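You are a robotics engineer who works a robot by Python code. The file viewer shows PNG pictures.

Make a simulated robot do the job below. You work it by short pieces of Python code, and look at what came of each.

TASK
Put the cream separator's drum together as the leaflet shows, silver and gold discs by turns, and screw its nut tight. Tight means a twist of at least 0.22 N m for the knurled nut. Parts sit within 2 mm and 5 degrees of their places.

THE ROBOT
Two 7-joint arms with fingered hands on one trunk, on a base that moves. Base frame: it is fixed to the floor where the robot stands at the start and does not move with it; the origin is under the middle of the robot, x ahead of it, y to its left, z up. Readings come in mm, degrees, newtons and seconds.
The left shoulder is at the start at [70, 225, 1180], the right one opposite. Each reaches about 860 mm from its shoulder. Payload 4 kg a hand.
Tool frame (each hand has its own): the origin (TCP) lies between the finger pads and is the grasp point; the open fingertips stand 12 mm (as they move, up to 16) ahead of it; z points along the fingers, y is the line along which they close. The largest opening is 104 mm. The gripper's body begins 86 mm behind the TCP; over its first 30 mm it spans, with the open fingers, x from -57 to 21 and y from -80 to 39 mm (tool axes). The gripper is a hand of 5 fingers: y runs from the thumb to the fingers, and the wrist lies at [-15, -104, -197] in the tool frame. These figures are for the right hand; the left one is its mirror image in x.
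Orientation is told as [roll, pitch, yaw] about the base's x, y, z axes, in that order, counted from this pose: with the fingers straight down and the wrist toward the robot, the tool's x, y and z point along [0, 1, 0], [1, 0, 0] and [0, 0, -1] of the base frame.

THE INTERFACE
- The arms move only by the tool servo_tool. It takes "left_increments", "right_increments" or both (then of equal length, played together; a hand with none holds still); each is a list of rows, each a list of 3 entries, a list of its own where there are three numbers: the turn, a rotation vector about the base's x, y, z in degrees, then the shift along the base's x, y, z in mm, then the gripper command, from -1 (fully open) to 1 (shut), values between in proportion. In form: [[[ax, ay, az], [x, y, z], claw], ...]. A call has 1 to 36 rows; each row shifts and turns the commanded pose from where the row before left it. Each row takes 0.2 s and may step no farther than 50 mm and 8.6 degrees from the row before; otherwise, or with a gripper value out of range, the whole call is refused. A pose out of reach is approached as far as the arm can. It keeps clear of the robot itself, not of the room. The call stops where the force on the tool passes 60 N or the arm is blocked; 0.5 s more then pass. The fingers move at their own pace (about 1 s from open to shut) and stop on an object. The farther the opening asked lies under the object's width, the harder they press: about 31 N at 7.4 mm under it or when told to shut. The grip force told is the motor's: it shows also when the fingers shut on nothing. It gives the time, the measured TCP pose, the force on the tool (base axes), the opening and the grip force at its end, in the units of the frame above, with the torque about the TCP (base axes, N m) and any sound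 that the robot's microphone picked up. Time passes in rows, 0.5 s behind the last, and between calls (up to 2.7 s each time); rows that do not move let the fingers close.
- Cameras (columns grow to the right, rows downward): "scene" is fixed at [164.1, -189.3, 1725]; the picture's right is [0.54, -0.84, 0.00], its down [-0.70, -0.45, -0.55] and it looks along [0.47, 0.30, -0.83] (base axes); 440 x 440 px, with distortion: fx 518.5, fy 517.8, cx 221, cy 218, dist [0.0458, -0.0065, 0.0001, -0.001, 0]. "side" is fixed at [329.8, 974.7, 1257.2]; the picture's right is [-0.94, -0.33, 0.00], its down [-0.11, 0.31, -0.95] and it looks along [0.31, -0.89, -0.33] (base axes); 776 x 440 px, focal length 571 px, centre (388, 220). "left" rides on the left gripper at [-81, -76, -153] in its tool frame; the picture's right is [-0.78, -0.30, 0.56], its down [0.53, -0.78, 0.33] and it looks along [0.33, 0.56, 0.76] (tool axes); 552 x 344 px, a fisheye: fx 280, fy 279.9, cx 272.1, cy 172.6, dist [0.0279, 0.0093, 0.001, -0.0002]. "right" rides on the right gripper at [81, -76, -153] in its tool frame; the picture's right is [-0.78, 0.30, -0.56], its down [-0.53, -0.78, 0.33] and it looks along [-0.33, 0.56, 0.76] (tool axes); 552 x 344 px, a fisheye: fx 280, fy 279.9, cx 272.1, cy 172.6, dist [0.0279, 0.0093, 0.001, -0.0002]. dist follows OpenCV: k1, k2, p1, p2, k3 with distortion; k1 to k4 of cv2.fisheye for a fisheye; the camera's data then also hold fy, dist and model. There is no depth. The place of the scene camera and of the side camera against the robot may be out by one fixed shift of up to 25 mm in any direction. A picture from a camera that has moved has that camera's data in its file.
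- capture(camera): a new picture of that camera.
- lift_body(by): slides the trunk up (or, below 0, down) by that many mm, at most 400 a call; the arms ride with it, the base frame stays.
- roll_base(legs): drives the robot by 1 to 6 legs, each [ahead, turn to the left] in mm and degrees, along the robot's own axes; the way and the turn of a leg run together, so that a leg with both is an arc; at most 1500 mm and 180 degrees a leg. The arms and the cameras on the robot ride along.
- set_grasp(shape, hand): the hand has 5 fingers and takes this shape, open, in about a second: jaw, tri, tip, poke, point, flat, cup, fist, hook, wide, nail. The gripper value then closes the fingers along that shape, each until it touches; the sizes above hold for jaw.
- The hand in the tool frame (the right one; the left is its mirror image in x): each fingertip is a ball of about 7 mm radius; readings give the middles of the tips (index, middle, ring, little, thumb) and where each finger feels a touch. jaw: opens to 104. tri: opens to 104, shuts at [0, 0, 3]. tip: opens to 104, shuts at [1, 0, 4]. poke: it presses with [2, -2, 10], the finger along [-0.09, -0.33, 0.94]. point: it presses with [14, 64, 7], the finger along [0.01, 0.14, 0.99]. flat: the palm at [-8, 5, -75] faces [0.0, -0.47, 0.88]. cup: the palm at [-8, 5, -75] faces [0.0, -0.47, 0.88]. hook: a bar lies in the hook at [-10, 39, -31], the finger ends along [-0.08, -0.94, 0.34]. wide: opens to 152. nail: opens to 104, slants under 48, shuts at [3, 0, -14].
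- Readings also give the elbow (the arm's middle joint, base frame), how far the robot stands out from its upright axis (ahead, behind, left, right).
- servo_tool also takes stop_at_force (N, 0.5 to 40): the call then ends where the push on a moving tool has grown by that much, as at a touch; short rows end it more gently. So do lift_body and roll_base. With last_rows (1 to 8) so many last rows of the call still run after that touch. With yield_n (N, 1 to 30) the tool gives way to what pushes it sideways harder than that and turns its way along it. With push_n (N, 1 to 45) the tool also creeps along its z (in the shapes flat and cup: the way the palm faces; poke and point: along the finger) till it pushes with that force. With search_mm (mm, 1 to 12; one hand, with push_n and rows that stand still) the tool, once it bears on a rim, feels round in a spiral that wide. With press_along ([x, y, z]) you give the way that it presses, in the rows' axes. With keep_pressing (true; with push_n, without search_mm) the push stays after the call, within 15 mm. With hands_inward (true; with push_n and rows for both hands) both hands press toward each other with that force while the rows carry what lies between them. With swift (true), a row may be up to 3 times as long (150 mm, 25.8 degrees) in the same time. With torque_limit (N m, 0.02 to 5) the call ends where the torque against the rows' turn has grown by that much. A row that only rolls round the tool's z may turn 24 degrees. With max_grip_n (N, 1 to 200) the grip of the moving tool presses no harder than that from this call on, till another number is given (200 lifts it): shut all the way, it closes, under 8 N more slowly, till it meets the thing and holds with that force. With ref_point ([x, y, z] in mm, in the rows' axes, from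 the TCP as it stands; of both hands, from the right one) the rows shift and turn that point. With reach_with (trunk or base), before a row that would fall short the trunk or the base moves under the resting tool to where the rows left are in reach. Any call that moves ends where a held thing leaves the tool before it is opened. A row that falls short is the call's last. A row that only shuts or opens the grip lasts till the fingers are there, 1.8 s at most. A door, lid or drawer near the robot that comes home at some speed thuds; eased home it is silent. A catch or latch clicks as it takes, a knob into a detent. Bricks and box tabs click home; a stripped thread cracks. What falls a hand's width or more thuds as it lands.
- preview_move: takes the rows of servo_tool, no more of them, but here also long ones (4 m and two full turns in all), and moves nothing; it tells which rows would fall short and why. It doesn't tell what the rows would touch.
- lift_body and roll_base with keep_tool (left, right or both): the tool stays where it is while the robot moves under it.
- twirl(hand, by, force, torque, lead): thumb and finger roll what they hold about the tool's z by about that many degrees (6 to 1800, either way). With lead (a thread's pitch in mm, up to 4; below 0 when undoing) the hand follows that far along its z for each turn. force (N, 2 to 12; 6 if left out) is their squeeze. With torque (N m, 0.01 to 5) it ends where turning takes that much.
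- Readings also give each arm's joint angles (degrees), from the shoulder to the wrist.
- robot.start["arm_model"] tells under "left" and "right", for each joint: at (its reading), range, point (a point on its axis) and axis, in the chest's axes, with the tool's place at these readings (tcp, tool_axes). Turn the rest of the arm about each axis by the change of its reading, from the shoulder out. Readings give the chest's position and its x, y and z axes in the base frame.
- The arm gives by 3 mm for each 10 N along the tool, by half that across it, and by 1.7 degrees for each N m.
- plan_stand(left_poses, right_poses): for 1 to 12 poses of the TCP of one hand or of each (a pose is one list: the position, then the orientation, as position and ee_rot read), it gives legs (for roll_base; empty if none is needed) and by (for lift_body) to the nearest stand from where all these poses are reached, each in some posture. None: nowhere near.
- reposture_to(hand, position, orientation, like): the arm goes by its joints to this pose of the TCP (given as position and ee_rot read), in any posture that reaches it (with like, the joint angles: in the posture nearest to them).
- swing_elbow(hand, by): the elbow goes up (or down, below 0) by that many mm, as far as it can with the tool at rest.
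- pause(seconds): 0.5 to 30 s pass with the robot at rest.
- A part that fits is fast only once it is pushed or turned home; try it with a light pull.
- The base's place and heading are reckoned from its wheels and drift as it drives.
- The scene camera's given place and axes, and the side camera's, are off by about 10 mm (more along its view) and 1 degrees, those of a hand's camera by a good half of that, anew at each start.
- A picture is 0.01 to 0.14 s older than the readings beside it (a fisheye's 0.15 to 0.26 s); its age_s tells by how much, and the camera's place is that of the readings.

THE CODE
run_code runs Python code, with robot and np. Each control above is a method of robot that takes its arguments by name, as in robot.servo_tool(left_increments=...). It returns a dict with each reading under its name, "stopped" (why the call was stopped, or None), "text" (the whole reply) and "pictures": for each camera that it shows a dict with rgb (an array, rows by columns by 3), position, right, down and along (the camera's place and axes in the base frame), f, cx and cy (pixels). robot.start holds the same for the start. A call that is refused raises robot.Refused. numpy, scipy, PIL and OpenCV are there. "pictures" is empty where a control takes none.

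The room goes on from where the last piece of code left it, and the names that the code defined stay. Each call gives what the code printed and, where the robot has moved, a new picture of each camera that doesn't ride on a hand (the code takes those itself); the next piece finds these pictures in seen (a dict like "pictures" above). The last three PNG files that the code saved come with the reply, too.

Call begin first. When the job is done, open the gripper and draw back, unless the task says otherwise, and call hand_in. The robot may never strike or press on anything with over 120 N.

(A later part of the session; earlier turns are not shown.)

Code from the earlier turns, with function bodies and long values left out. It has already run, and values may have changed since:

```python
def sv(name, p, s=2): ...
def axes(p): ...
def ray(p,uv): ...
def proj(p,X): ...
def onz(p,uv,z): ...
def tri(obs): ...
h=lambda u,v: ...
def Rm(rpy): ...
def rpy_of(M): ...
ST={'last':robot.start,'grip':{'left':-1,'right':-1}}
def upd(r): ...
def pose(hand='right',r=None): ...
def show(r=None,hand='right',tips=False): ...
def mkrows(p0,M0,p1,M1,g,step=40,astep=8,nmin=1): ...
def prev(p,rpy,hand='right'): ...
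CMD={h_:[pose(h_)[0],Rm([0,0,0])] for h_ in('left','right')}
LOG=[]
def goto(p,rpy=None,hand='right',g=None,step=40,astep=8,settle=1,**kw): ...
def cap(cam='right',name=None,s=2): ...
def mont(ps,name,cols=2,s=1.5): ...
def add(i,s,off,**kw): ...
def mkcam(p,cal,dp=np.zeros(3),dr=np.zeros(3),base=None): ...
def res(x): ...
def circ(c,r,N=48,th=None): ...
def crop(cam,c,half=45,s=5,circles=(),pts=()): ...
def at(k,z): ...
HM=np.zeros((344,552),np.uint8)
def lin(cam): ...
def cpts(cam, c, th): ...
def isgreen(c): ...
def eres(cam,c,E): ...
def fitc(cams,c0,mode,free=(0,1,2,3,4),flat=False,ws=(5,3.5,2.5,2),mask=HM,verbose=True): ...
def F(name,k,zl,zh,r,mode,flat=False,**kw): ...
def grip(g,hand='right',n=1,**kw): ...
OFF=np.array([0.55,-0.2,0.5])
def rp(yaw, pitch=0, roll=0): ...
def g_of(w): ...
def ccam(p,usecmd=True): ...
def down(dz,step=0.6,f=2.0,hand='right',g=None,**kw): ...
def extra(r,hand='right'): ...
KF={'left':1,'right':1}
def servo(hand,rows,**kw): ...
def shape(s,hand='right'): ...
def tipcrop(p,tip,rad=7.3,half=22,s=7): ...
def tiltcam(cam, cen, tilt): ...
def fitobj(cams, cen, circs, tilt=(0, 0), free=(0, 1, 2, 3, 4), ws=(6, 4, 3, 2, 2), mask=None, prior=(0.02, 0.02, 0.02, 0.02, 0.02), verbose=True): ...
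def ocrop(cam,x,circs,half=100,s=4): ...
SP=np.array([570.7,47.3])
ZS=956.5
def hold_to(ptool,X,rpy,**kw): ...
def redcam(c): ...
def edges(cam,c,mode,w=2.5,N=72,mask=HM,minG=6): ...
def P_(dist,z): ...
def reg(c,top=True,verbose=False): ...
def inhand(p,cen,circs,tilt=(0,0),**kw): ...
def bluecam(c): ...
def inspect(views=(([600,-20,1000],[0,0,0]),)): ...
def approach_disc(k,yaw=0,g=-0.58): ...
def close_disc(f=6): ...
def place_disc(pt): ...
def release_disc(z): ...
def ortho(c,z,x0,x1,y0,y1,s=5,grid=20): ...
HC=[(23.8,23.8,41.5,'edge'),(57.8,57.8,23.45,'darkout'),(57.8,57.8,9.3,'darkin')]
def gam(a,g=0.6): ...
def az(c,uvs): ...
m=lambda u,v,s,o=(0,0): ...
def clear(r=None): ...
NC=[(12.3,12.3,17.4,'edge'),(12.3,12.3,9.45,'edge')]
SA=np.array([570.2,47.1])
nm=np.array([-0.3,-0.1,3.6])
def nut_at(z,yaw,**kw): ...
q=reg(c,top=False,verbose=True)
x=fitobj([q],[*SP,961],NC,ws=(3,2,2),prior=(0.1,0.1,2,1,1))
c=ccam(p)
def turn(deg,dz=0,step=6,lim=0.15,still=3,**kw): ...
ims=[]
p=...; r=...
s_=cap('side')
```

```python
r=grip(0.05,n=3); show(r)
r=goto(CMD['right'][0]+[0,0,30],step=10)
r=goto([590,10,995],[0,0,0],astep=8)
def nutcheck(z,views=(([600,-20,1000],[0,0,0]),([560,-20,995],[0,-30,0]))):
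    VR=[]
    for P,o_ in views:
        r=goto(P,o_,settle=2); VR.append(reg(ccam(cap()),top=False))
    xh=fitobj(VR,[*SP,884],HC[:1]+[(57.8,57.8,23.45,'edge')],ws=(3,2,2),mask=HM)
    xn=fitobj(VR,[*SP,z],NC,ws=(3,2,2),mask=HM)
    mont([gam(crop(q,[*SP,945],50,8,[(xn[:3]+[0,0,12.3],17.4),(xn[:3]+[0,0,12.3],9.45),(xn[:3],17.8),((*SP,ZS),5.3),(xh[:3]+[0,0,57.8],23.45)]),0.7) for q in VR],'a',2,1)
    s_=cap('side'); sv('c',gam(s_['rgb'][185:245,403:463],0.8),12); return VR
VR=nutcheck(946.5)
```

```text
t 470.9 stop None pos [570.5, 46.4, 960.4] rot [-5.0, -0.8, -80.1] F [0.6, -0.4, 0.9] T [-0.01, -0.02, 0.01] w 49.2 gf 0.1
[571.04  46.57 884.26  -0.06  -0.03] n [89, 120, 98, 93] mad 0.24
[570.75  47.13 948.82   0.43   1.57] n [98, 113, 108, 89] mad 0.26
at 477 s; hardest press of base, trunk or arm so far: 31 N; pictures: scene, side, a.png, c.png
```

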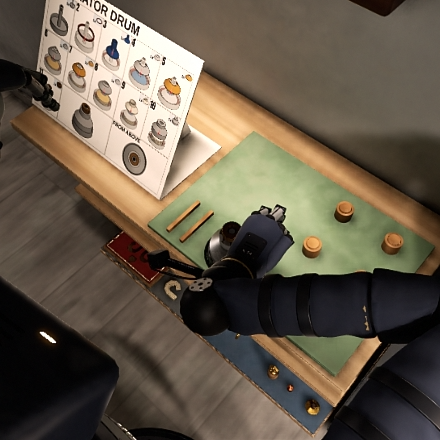

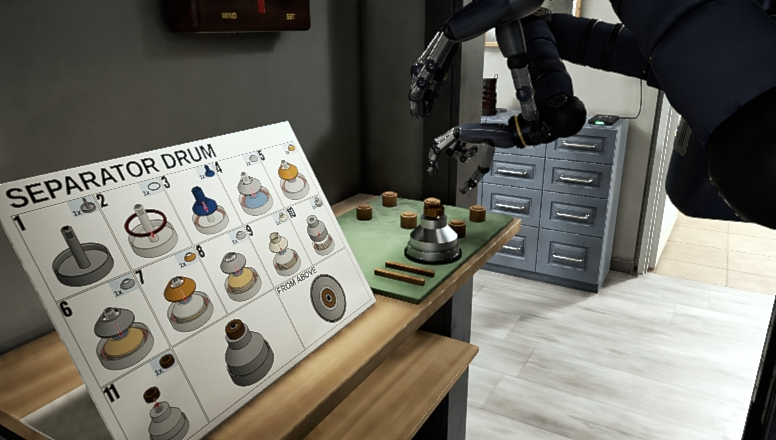

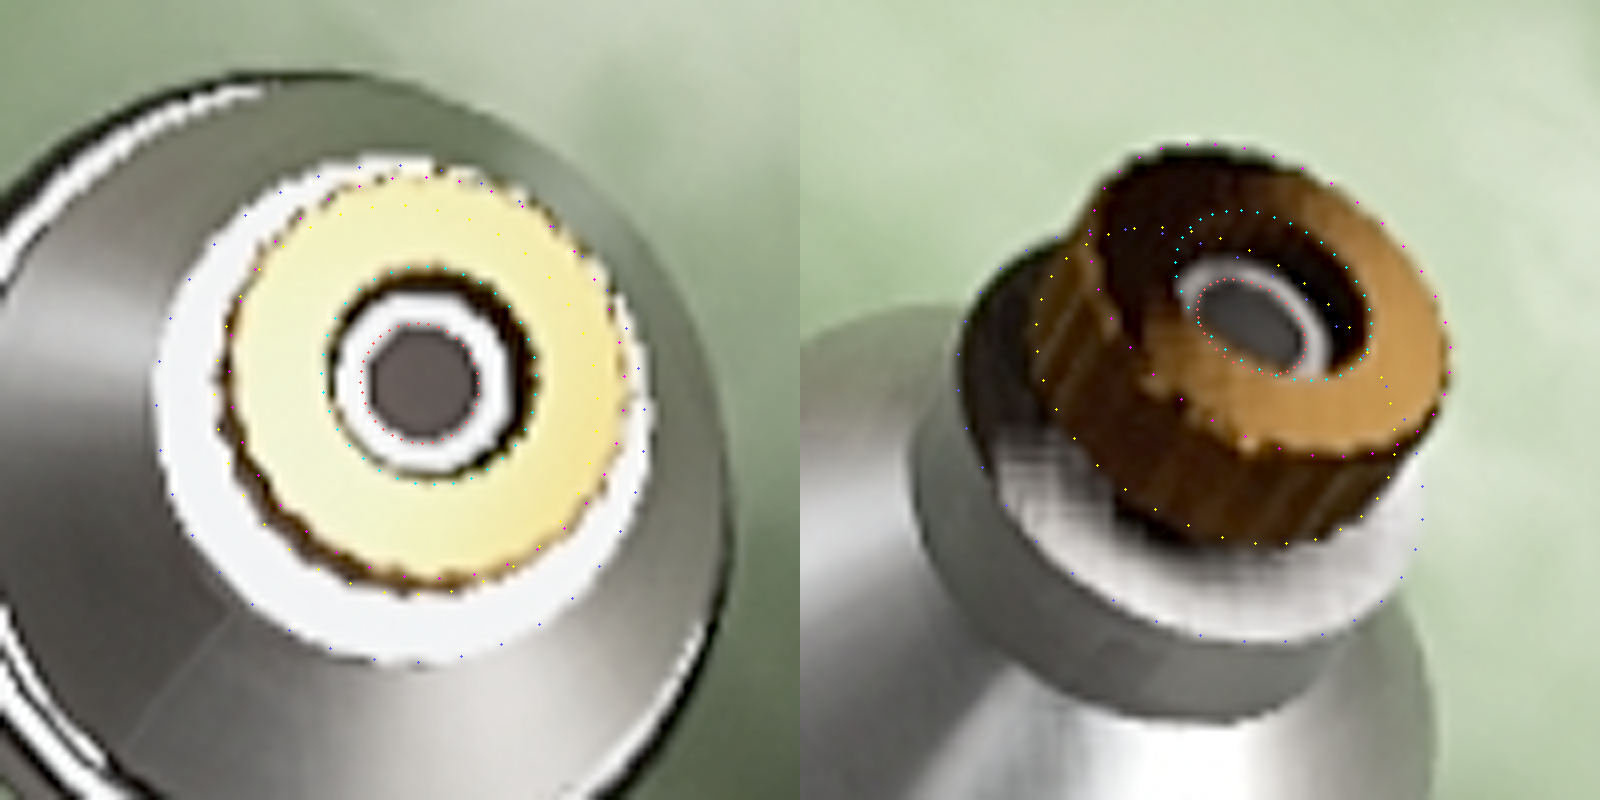

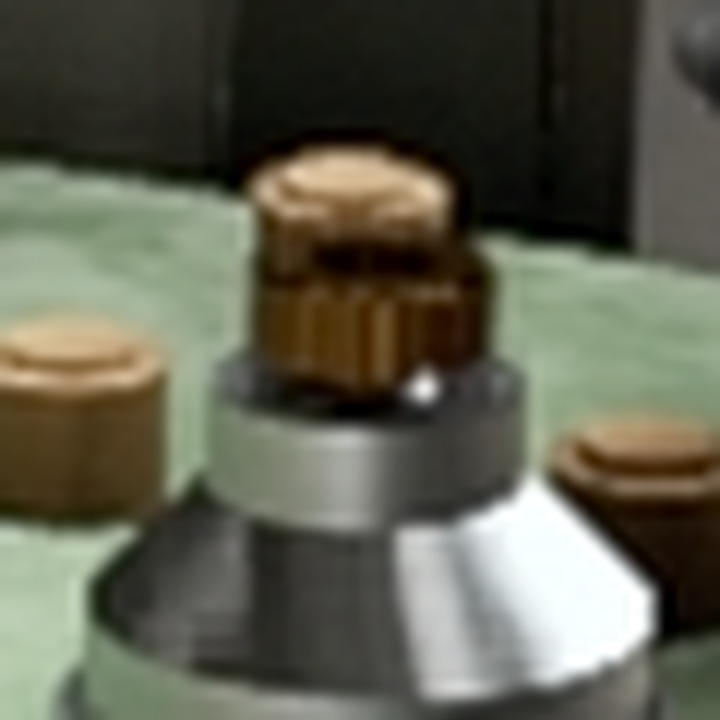

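```python
SA=np.array([570.7,46.9]); nm=np.array([0,-0.3,3.45])
def nut_at(z,yaw,**kw): return hold_to(nm,[*SA,z+9.0],[0,-0.6,yaw],**kw)
TOT=[135]
def stroke(z,deg=120,dz=-0.8,lim=0.12,y0=50,f=10,step=6):
    r=nut_at(z,y0,g=0.08,astep=8,step=10,settle=1)
    if r['stopped']: show(r); return r
    r=grip(1,n=2,max_grip_n=f); print(' grip',r['right_gripper_width'],r['right_gripper_force'],r['right_wrist_force'],r['right_torque'])
    r=turn(-deg,dz,lim=lim,step=step); TOT[0]+=y0-r['right_ee_rot'][2]; return r
def letgo():
    return grip(0.08,n=2)
r=goto([570,20,995],[0,-0.6,20],g=0.08); r=nut_at(975,50)
zn=947.8
for i in range(3):
    r=stroke(zn); zn-=0.8
    if r['stopped']: break
    letgo()
print('total',TOT)
if not r['stopped']:
    r=goto(CMD['right'][0]+[0,0,32],step=12); r=goto([590,10,995],[0,0,0],astep=8); VR=nutcheck(zn+1)
```

```text
grip 26.2 10.2 [-1.3, -1.8, -0.4] [-0.02, 0.03, 0.0]
yaw [-0.2, -0.5, -70.2] pos [570.2, 47.6, 959.8] cmdz 958.9 F [-1.56, -2.51, -0.07] T [-0.02, -0.02, 0.03] w 28.5 stop None []
 grip 28.5 7.5 [0.9, 0.1, -0.5] [0.05, -0.03, 0.03]
yaw [0.0, -0.9, -70.2] pos [570.6, 46.9, 959.6] cmdz 958.2 F [-2.53, -2.19, -0.28] T [-0.05, 0.01, -0.01] w 27.1 stop None []
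 grip 27.8 7.6 [-0.7, -0.1, -0.5] [0.02, -0.01, 0.0]
yaw [0.1, -0.7, -70.2] pos [570.3, 46.3, 960.8] cmdz 957.4 F [-2.43, -0.9, -0.12] T [-0.01, 0.0, 0.05] w 28.0 stop None []
total [495.59999999999997]
[571.04  47.9  884.04  -0.11  -0.31] n [89, 120, 93, 95] mad 0.21
[570.45  48.58 947.26   0.43   1.16] n [88, 111, 110, 82] mad 0.29
at 518 s; hardest press of base, trunk or arm so far: 31 N; pictures: scene, side, a.png, c.png
```

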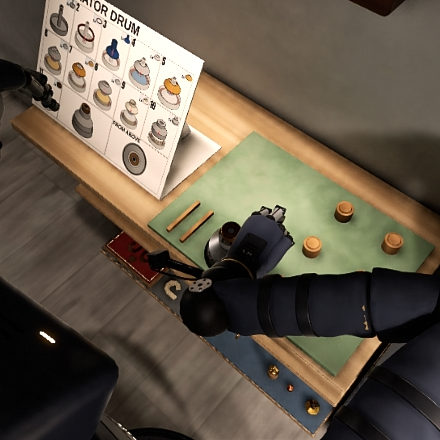

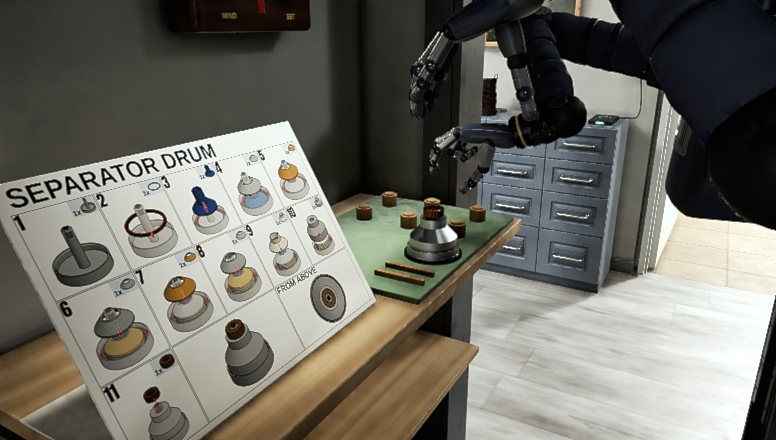

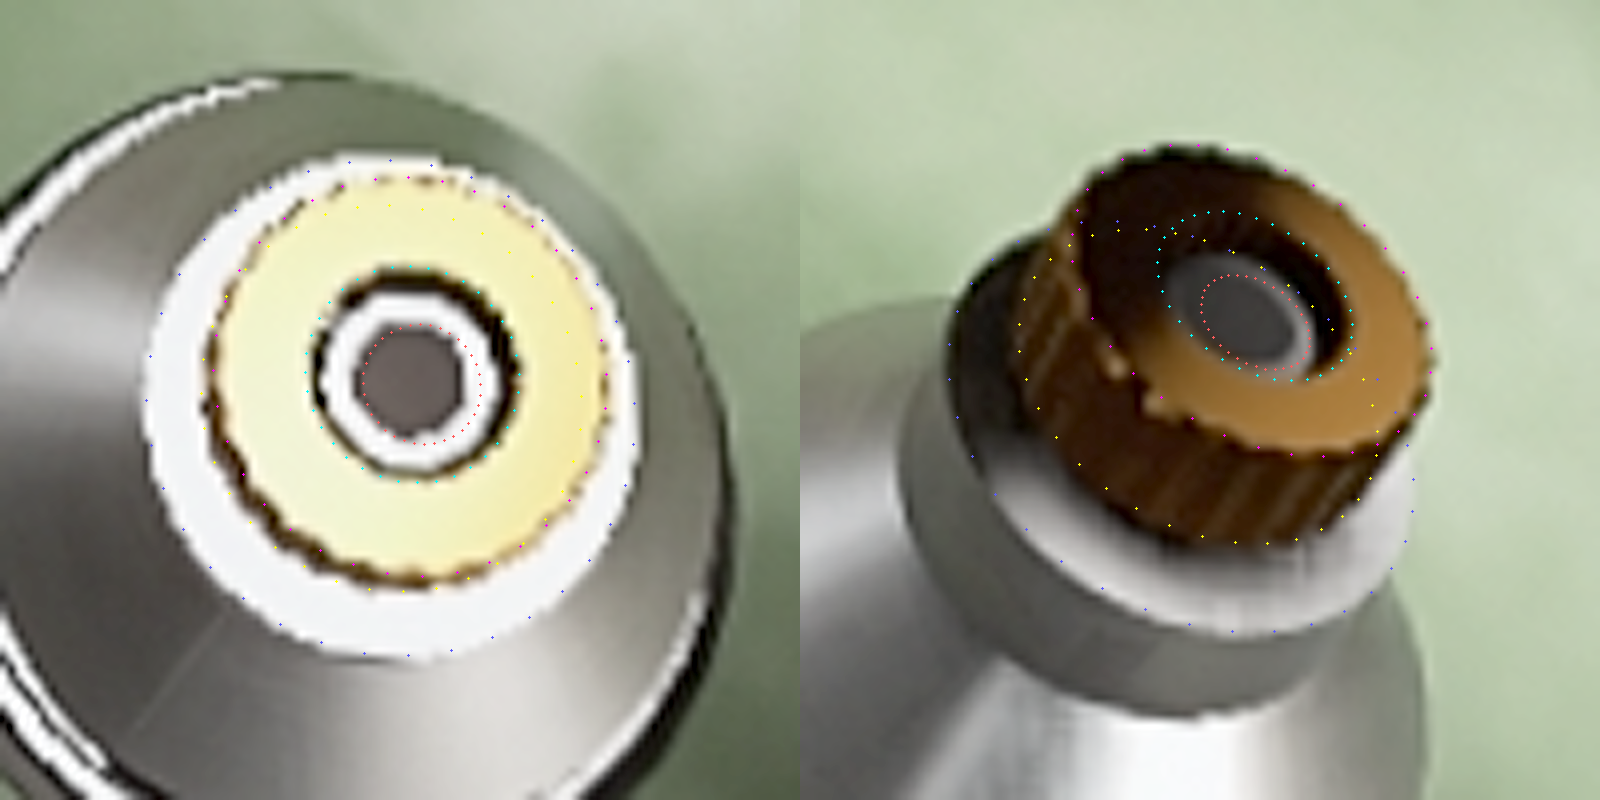

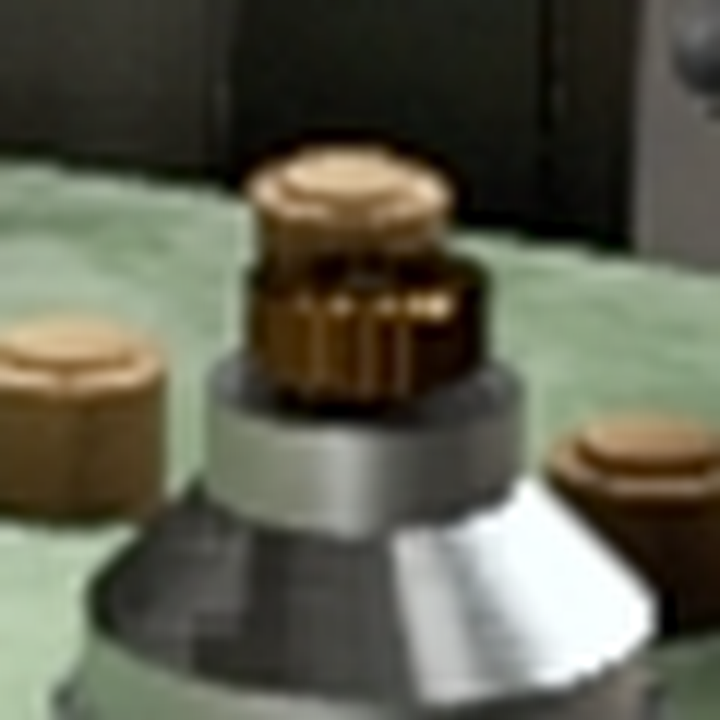

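```python
SA=np.array([570.2,47.7]); zn=946.5
r=goto([570,20,995],[0,-0.6,20],g=0.08); r=nut_at(975,50)
def recentre(r):
    global SA
    F=np.array(r.get('right_mean force',r['right_wrist_force']))[:2]; d=-F/2.5
    v=np.array([[-1.5,-0.866],[0.866,-1.5]])@d/3; SA=SA+0.5*v; print('   SA',SA)
for i in range(7):
    r=stroke(zn,dz=-0.5); zn-=0.5
    if r['stopped'] or abs(r['right_torque'][2])>0.1: break
    recentre(r); letgo()
print('total',TOT,zn)
p=cap(); sv('a',gam(crop(ccam(p),[*SP,940],80,5),0.7),1)
s_=cap('side'); sv('c',gam(s_['rgb'][185:275,390:480],0.8),8)
```

```text
grip 26.8 9.8 [-1.9, -0.7, 0.4] [0.0, 0.02, 0.02]
yaw [-0.3, -0.5, -70.0] pos [570.9, 47.7, 960.2] cmdz 958.1 F [-1.14, -0.79, -0.2] T [0.01, -0.01, 0.03] w 26.4 stop None []
   SA [570.04  47.69]
 grip 27.5 7.7 [0.2, 0.5, -0.3] [0.03, -0.01, -0.01]
yaw [-0.3, -0.5, -69.9] pos [569.3, 47.3, 959.7] cmdz 957.5 F [-1.52, -0.97, -0.03] T [0.01, 0.01, 0.03] w 26.8 stop None []
   SA [569.83  47.68]
 grip 25.4 8.3 [0.1, 1.4, 0.0] [0.03, 0.0, -0.04]
yaw [-0.2, -0.6, -69.8] pos [569.9, 47.5, 960.0] cmdz 957.0 F [-1.64, -1.57, 0.07] T [-0.02, 0.03, 0.0] w 26.2 stop None []
   SA [569.58  47.62]
 grip 29.6 9.9 [0.2, -1.2, 0.3] [0.02, -0.03, 0.04]
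yaw [-0.1, -0.4, -69.9] pos [570.8, 48.5, 959.4] cmdz 956.5 F [-2.31, -0.51, 0.29] T [-0.03, -0.01, 0.07] w 27.5 stop None []
   SA [569.32  47.7 ]
 grip 27.0 9.0 [-0.6, 1.7, 0.1] [-0.02, 0.01, 0.02]
yaw [0.0, -0.5, -69.8] pos [570.4, 48.5, 960.5] cmdz 956.0 F [0.91, 0.09, 0.1] T [0.0, 0.02, 0.04] w 26.2 stop None []
   SA [569.41  47.65]
 grip 29.6 9.9 [1.6, 1.0, -0.7] [-0.05, -0.01, 0.0]
yaw [-0.2, -0.5, -69.9] pos [569.9, 48.3, 960.2] cmdz 955.5 F [0.61, -0.59, 0.7] T [0.02, 0.01, 0.04] w 28.8 stop None []
   SA [569.44  47.56]
 grip 27.7 7.9 [0.9, 0.8, 1.3] [0.03, 0.02, -0.01]
yaw [0.2, -0.5, -70.1] pos [570.3, 46.7, 962.1] cmdz 955.0 F [1.33, 0.4, 2.86] T [0.02, 0.02, 0.03] w 27.4 stop None []
   SA [569.6   47.52]
total [1334.9999999999998] 943.0
at 602 s; hardest press of base, trunk or arm so far: 31 N; pictures: scene, side, a.png, c.png
```

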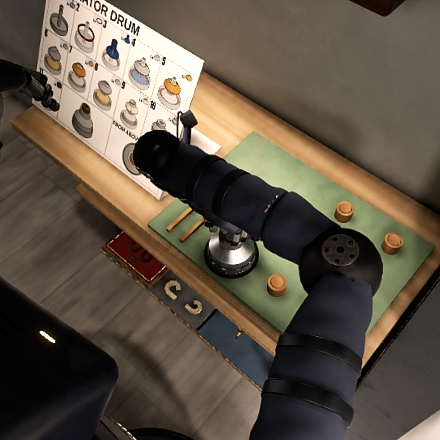

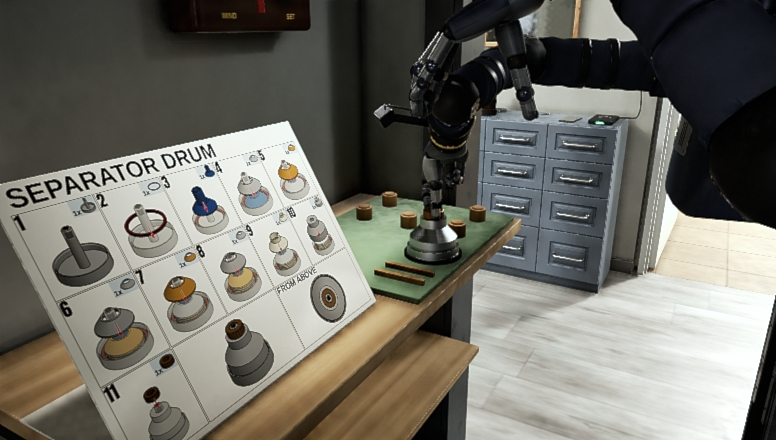

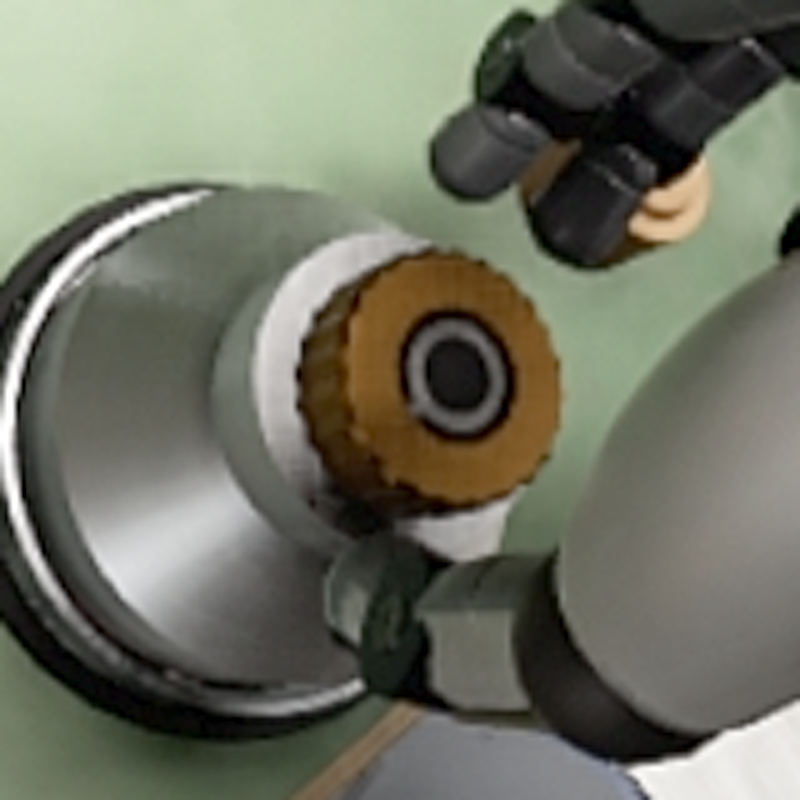

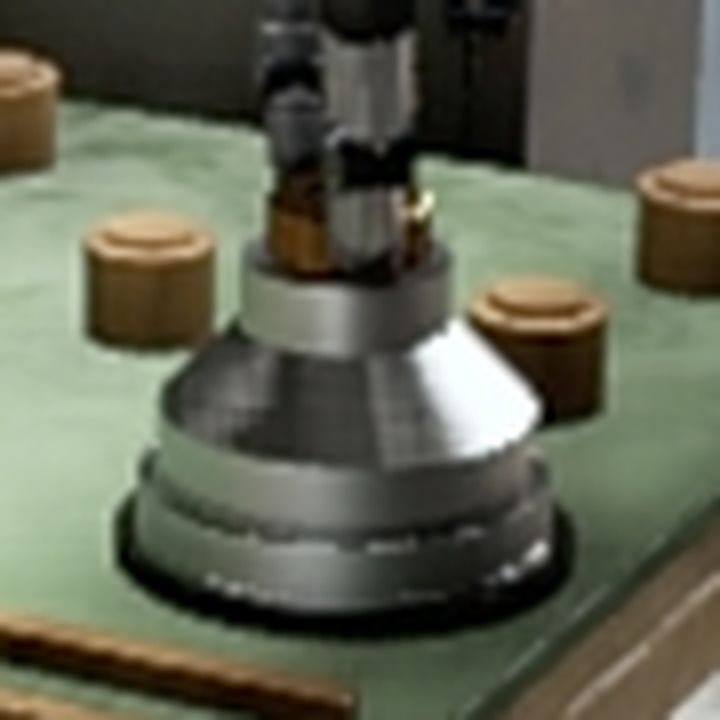

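```python
show(tips=True)
CMD['right'][0]=pose()[0]-OFF; KF['right']=np.ones(3)
r=goto(CMD['right'][0]+[0,0,32],step=12); r=goto([590,10,995],[0,0,0],astep=8); print(LOG[-2:]); VR=nutcheck(944.5); print(LOG[-2:])
for q in VR: fitc([q],[*SP,ZS,ZS,5.3],'darkin',free=(0,1),mask=None,ws=(3,2))
```

```text
t 602.2 stop None pos [571.0, 48.2, 960.6] rot [0.3, -0.5, -69.7] F [-0.1, 0.3, 0.1] T [0.0, 0.01, 0.02] w 47.0 gf 0.0
   right_mean force [0.39, 0.03, 0.9]
   right_fingertips [[9.2, 30.3, 4.9], [-9.1, 31.0, 3.7], [-24.8, -7.3, -55.3], [-36.9, -8.3, -62.5], [-0.7, -31.8, 2.9]]
   right_joint angles [93.4, -7.6, -98.3, 76.4, -102.5, 115.5, -29.7]
   right_elbow [465.4, -162.3, 1197.9]
   right joints allow a turn about the tool's z of [230.0, -130.0]
[array([-1. , -0.7,  0. ]), array([ 0.05, -0.4 ,  0.5 ])]
[571.05  47.69 884.91  -0.11  -0.1 ] n [96, 120, 104, 100] mad 0.3
[570.56  48.4  944.72   0.4    2.39] n [113, 81, 110, 60] mad 0.35
[array([ 0.25,  0.4 , -0.6 ]), array([ 0.25,  0.7 , -1.5 ])]
[571.12  48.39 956.5  956.5    5.3 ] n 74 views 1 mad 0.16
[571.06  48.39 956.5  956.5    5.3 ] n 74 views 1 mad 0.13
at 609 s; hardest press of base, trunk or arm so far: 31 N; pictures: scene, side, a.png, c.png
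```

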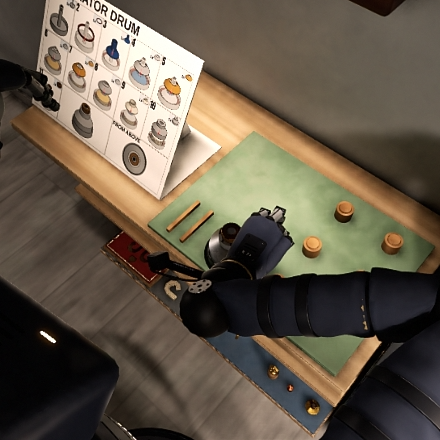

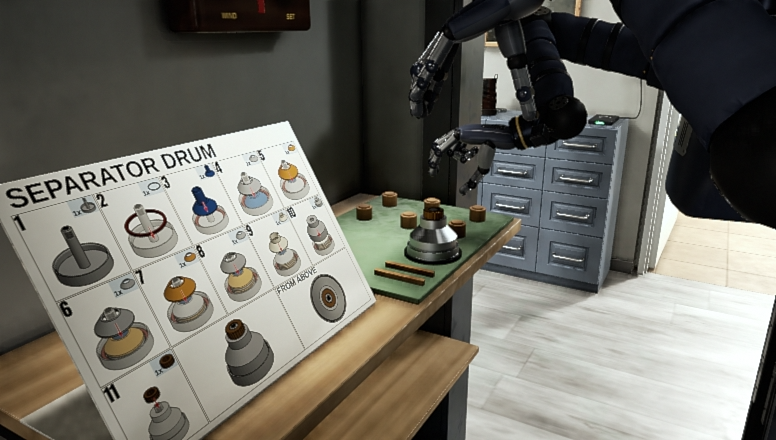

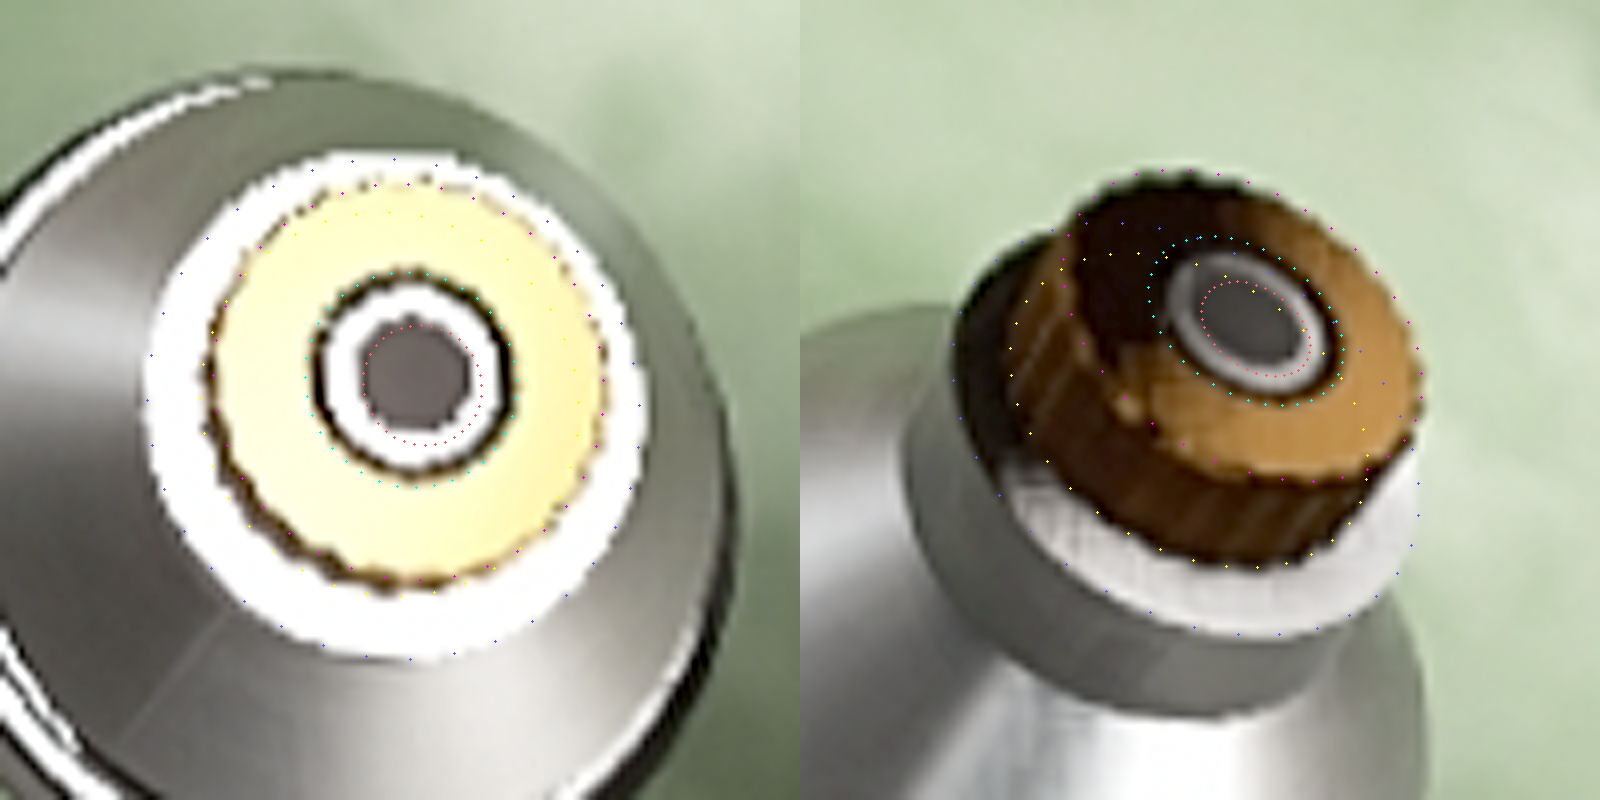

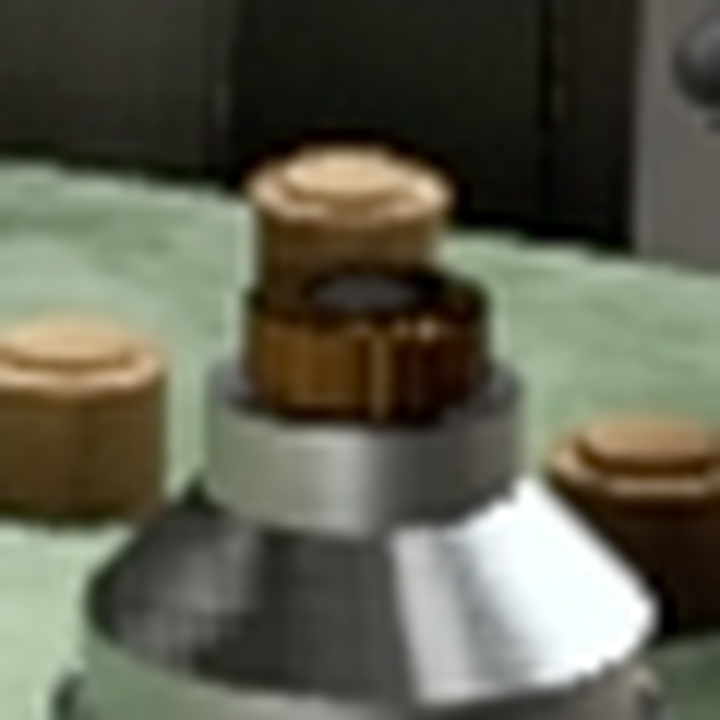

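```python
SA=np.array([570.5,47.9])
def sync(gain=0.6):
    CMD['right'][0]=CMD['right'][0]+gain*(pose()[0]-OFF-CMD['right'][0])
def stroke(z,deg=120,dz=-0.4,lim=0.12,y0=50,f=10,step=6):
    r=nut_at(z,y0,g=0.08,astep=8,step=10,settle=1)
    if r['stopped']: show(r); return r
    sync(); r=nut_at(z,y0,settle=1); print(' at',r['right_position'],end='')
    r=grip(1,n=2,max_grip_n=f); print(' grip',r['right_gripper_width'],r['right_gripper_force'],r['right_wrist_force'],r['right_torque'])
    r=turn(-deg,dz,lim=lim,step=step); TOT[0]+=y0-r['right_ee_rot'][2]; return r
r=goto([570,20,995],[0,-0.6,20],g=0.08); r=nut_at(970,50)
zn=943.0
for i in range(6):
    r=stroke(zn,step=5); zn=max(zn-0.3,942.0)
    if r['stopped'] or abs(r['right_torque'][2])>0.09: break
    letgo()
print('total',TOT,zn); extra(r)
p=cap(); sv('a',gam(crop(ccam(p),[*SP,940],80,5),0.7),1)
s_=cap('side'); sv('c',gam(s_['rgb'][185:275,390:480],0.8),8)
```

```text
at [570.4, 47.8, 956.2] grip 28.4 7.3 [-0.4, -0.3, 1.0] [0.0, 0.01, 0.02]
yaw [-0.1, -0.6, -70.0] pos [571.7, 48.7, 954.0] cmdz 954.6 F [-0.34, -1.07, -0.06] T [0.0, -0.03, 0.04] w 29.2 stop None []
 at [571.4, 48.9, 955.0] grip 28.9 9.9 [1.3, 0.2, 0.6] [0.02, -0.01, 0.01]
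yaw [0.2, -0.9, 18.2] pos [570.8, 48.8, 956.0] cmdz 955.5 F [1.3, -1.0, 1.0] T [-0.01, -0.01, 0.11] w 26.4 stop stopped in row 7 (right hand): the torque grew by the amount asked; the commanded pose is now the measured one []
total [1486.7999999999997] 942.4000000000001
    | right_fingertips: [[9.7, 20.5, 4.3], [-9.1, 20.6, 4.2], [-24.8, -3.7, -64.7], [-36.8, -5.7, -71.2], [-0.6, -22.9, 2.9]]
    | right_touch: [[6.9, 15.9, 3.7], [-6.6, 16.7, 4.3], -, -, [-0.4, -17.6, 2.9]]
    | hardest press of base, trunk or arm so far: 31 N
    | stopped in row 7 (right hand): the torque grew by the amount asked; the commanded pose is now the measured one
at 631 s; hardest press of base, trunk or arm so far: 31 N; pictures: scene, side, a.png, c.png
```

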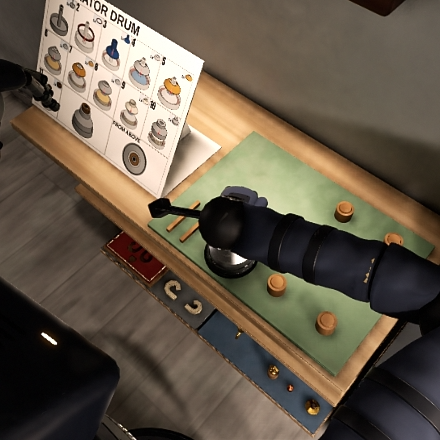

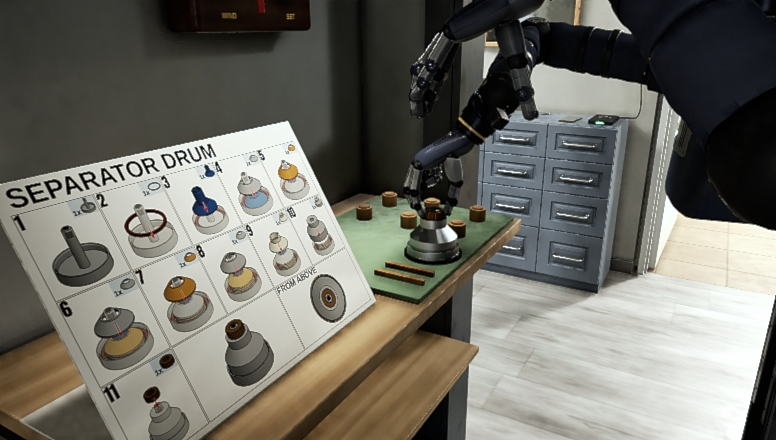

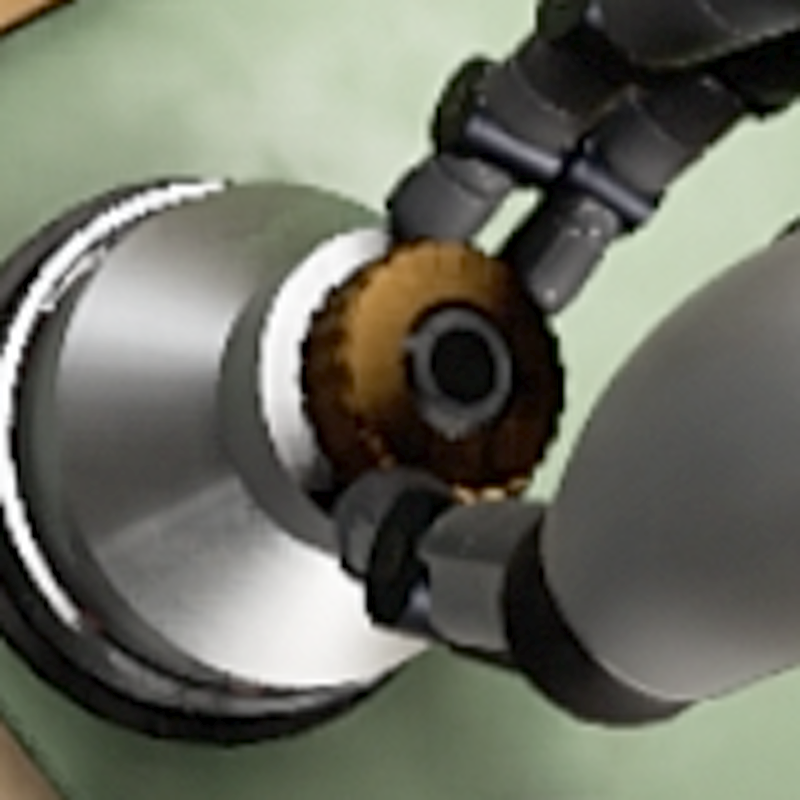

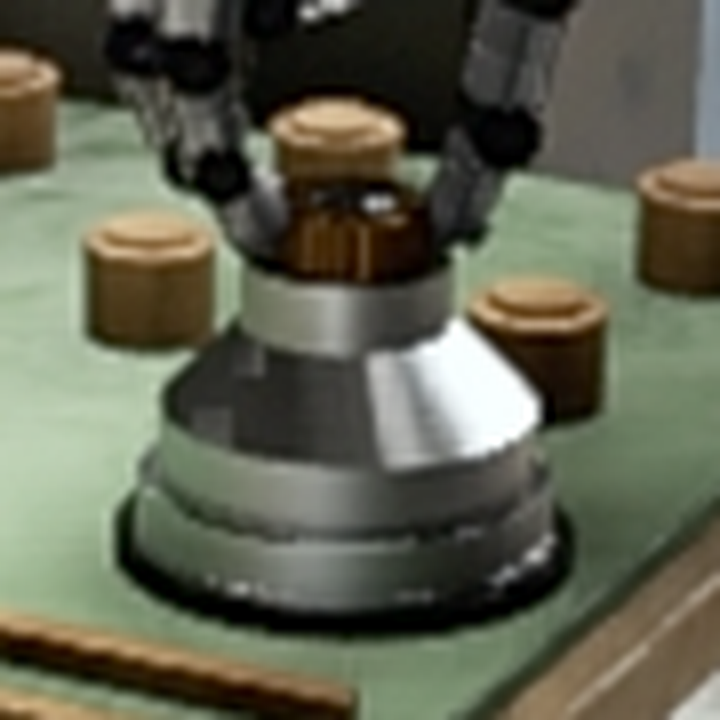

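```python
def tz(n=4):
    T=[];F_=[]
    for i in range(n):
        r=upd(robot.pause(seconds=0.5)); T.append(r['right_torque'][2]); F_.append(r['right_mean force'])
    return round(float(np.mean(T)),3),np.mean(F_,0)
r=grip(1,n=3,max_grip_n=22); show(r); print(tz())
pA=cap(); sA=cap('side')
for i in range(8):
    r=servo('right',[[[0,0,-1.0],[0,0,0],1]]*3+[[[0,0,0],[0,0,0],1]],torque_limit=0.12)
    t_,F_=tz(); print(r['right_ee_rot'],t_,F_,r['right_gripper_force'],r['right_fingertips'][0],r['right_fingertips'][4],r['stopped'],[l for l in r['text'].split('\n') if 'sound' in l.lower() or 'crack' in l])
    if t_>0.29: break
pB=cap(); sB=cap('side')
mont([gam(crop(ccam(q),[*SP,925],100,4),0.7) for q in (pA,pB)],'a',2,1)
mont([gam(q['rgb'][185:275,390:480],0.8) for q in (sA,sB)],'c',2,8)
```

```text
t 631.5 stop None pos [570.7, 48.4, 955.8] rot [0.2, -0.8, 18.2] F [2.2, -1.3, 0.6] T [0.0, 0.01, 0.15] w 25.3 gf 21.9
(0.145, array([ 1.24, -1.55,  0.14]))
[0.4, -0.9, 15.2] 0.138 [-0.16 -1.    0.13] 21.8 [8.7, 20.8, 4.4] [1.1, -22.1, 3.2] None []
[0.3, -0.7, 12.2] 0.155 [-0.23 -2.69 -0.09] 21.4 [9.5, 20.0, 4.2] [-0.6, -21.2, 3.3] None []
[0.4, -0.8, 9.4] 0.168 [-1.93 -1.82 -0.  ] 21.8 [8.4, 20.3, 5.2] [0.3, -22.5, 3.7] None []
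[0.5, -0.8, 6.4] 0.15 [-0.17 -1.67  0.16] 22.2 [8.4, 20.3, 5.2] [0.3, -22.5, 3.7] None []
[0.0, -0.8, 3.2] 0.135 [-0.27 -1.1   0.08] 21.5 [8.9, 19.9, 3.9] [-0.5, -23.2, 2.4] None []
[0.0, -0.8, 0.1] 0.117 [-0.43 -0.89 -0.  ] 21.9 [8.9, 19.9, 3.9] [1.2, -22.7, 2.3] None []
[0.2, -0.9, -2.6] 0.195 [-0.05 -1.11 -0.02] 22.6 [8.9, 19.9, 3.9] [0.2, -23.4, 3.0] None []
[-0.1, -0.8, -5.8] 0.2 [ 0.5  -2.96  0.06] 22.3 [8.9, 19.9, 3.9] [0.2, -23.4, 3.0] None []
at 657 s; hardest press of base, trunk or arm so far: 31 N; pictures: scene, side, a.png, c.png
```

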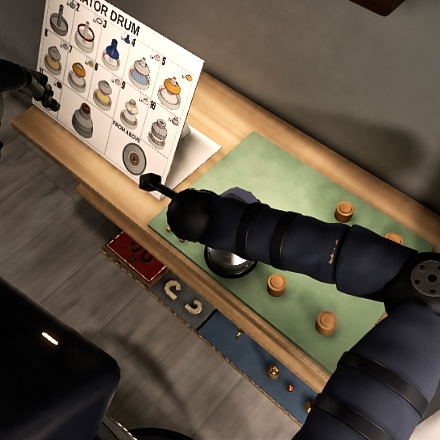

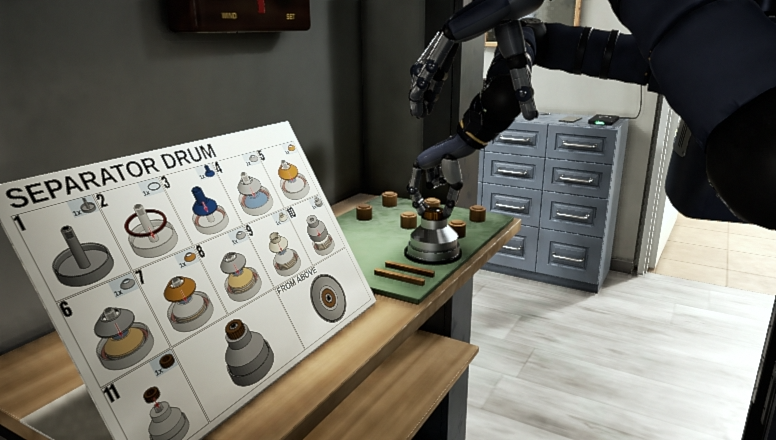

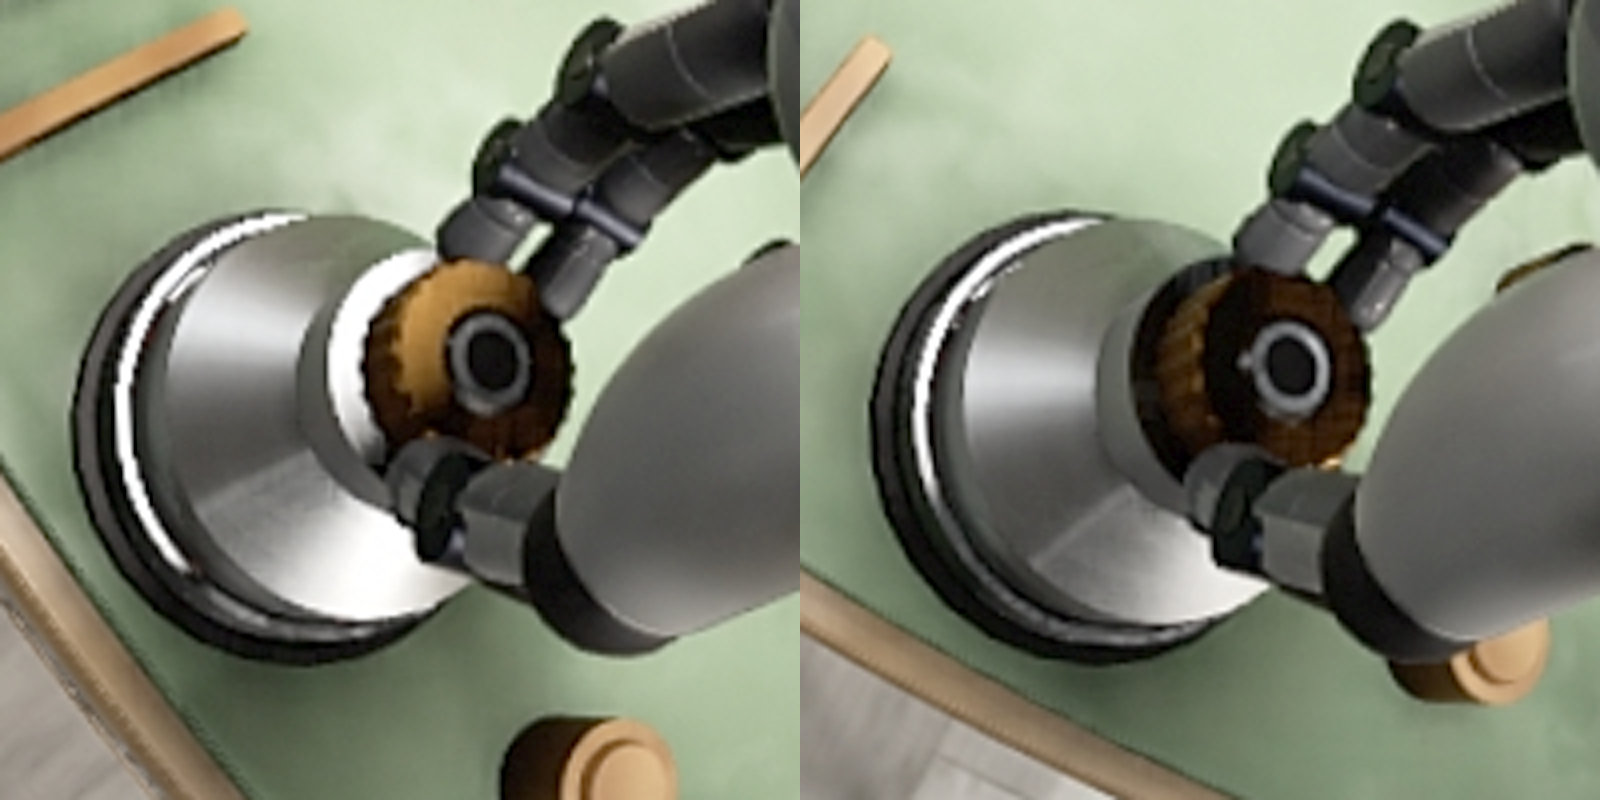

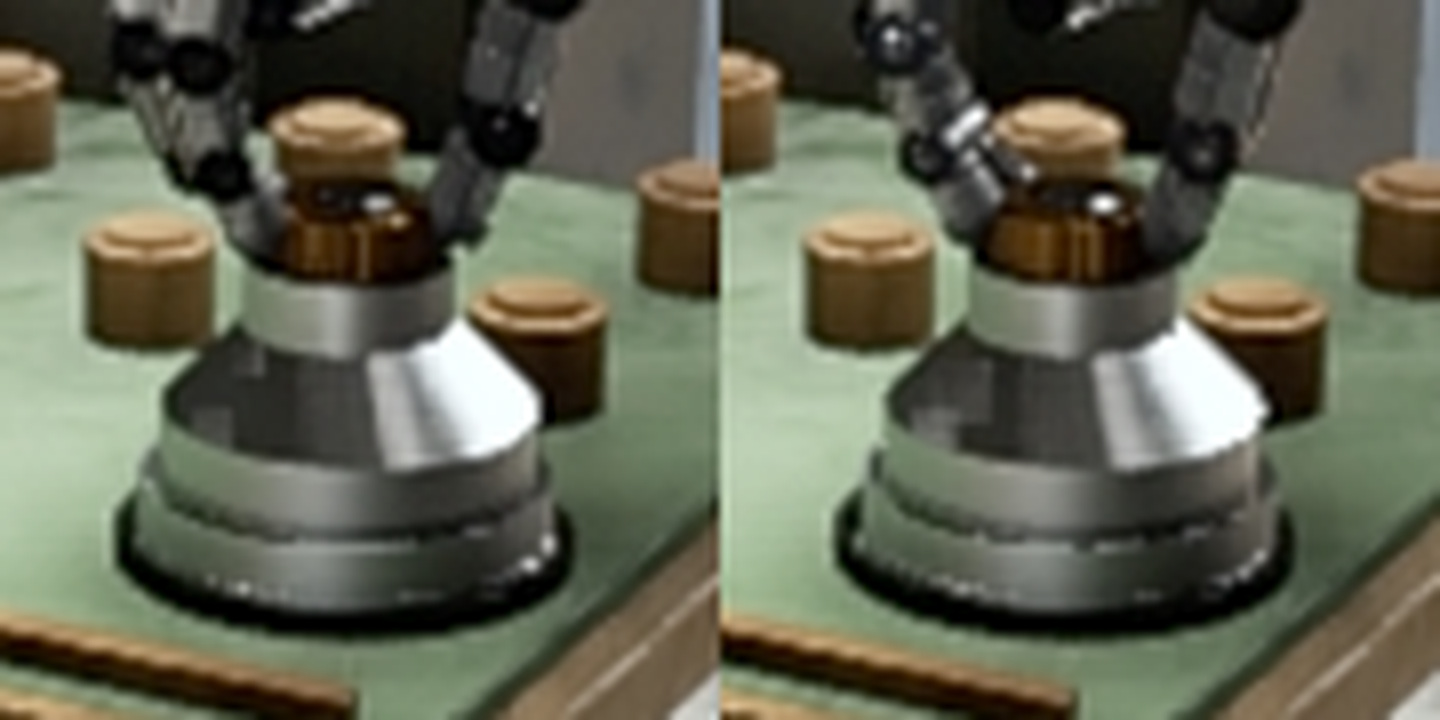

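```python
r=grip(1,n=2,max_grip_n=30); show(r)
for i in range(8):
    r=servo('right',[[[0,0,0],[0,0,-0.5],1]]*2+[[[0,0,0],[0,0,0],1]]*3)
    print(r['right_position'],r['right_mean force'],r['right_torque'],r['right_touch'],r['stopped'])
    if r['right_mean force'][2]>12.5 or r['stopped']: break
print(tz()); p=cap(); sv('a',gam(crop(ccam(p),[*SP,940],70,6),0.7),1)
s_=cap('side'); sv('c',gam(s_['rgb'][185:245,403:463],0.8),12)
```

```text
t 657.6 stop None pos [569.7, 47.9, 955.2] rot [-0.1, -0.8, -5.8] F [0.7, -1.9, -0.3] T [0.03, 0.02, 0.18] w 24.0 gf 30.2
[569.7, 47.9, 955.0] [-0.23, -1.58, 0.3] [0.03, 0.01, 0.22] [[6.1, 15.9, 4.1], [-9.4, 14.4, 3.4], None, None, [0.1, -18.1, 3.0]] None
[569.7, 47.9, 954.8] [-0.19, -0.39, 2.47] [-0.02, 0.05, 0.21] [[6.4, 15.5, 3.7], [-8.5, 14.9, 3.3], None, None, [0.0, -17.5, 2.7]] None
[569.7, 48.3, 955.7] [-0.09, -0.37, 4.34] [0.01, 0.0, 0.12] [[6.0, 16.3, 3.9], [-8.8, 14.8, 2.7], None, None, [0.5, -17.6, 3.2]] None
[569.7, 48.4, 955.6] [-0.46, -0.71, 6.02] [0.02, 0.01, 0.13] [[6.3, 15.9, 3.7], [-9.4, 15.1, 3.1], None, None, [-0.4, -17.6, 3.6]] None
[569.6, 48.5, 955.4] [-0.52, -1.07, 7.59] [-0.02, 0.02, 0.09] [[5.4, 15.7, 3.6], [-8.0, 14.8, 3.1], None, None, [-1.2, -19.3, 3.1]] None
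[569.7, 48.4, 955.2] [-1.23, -0.12, 9.48] [0.01, 0.04, 0.07] [[6.8, 15.7, 4.0], [-8.3, 15.1, 2.5], None, None, [-1.0, -18.6, 3.2]] None
[569.6, 46.5, 955.0] [-0.87, -1.56, 9.88] [-0.02, 0.1, 0.08] [[7.5, 16.1, 4.5], [-7.5, 15.3, 2.6], None, None, [0.3, -18.1, 1.9]] None
[569.6, 46.5, 954.9] [-0.27, -1.94, 11.76] [0.01, 0.09, 0.1] [[7.0, 16.0, 4.7], [-7.7, 14.7, 3.1], None, None, [-0.3, -17.6, 2.6]] None
(0.07, array([-0.45, -1.67, 11.41]))
at 668 s; hardest press of base, trunk or arm so far: 31 N; pictures: scene, side, a.png, c.png
```

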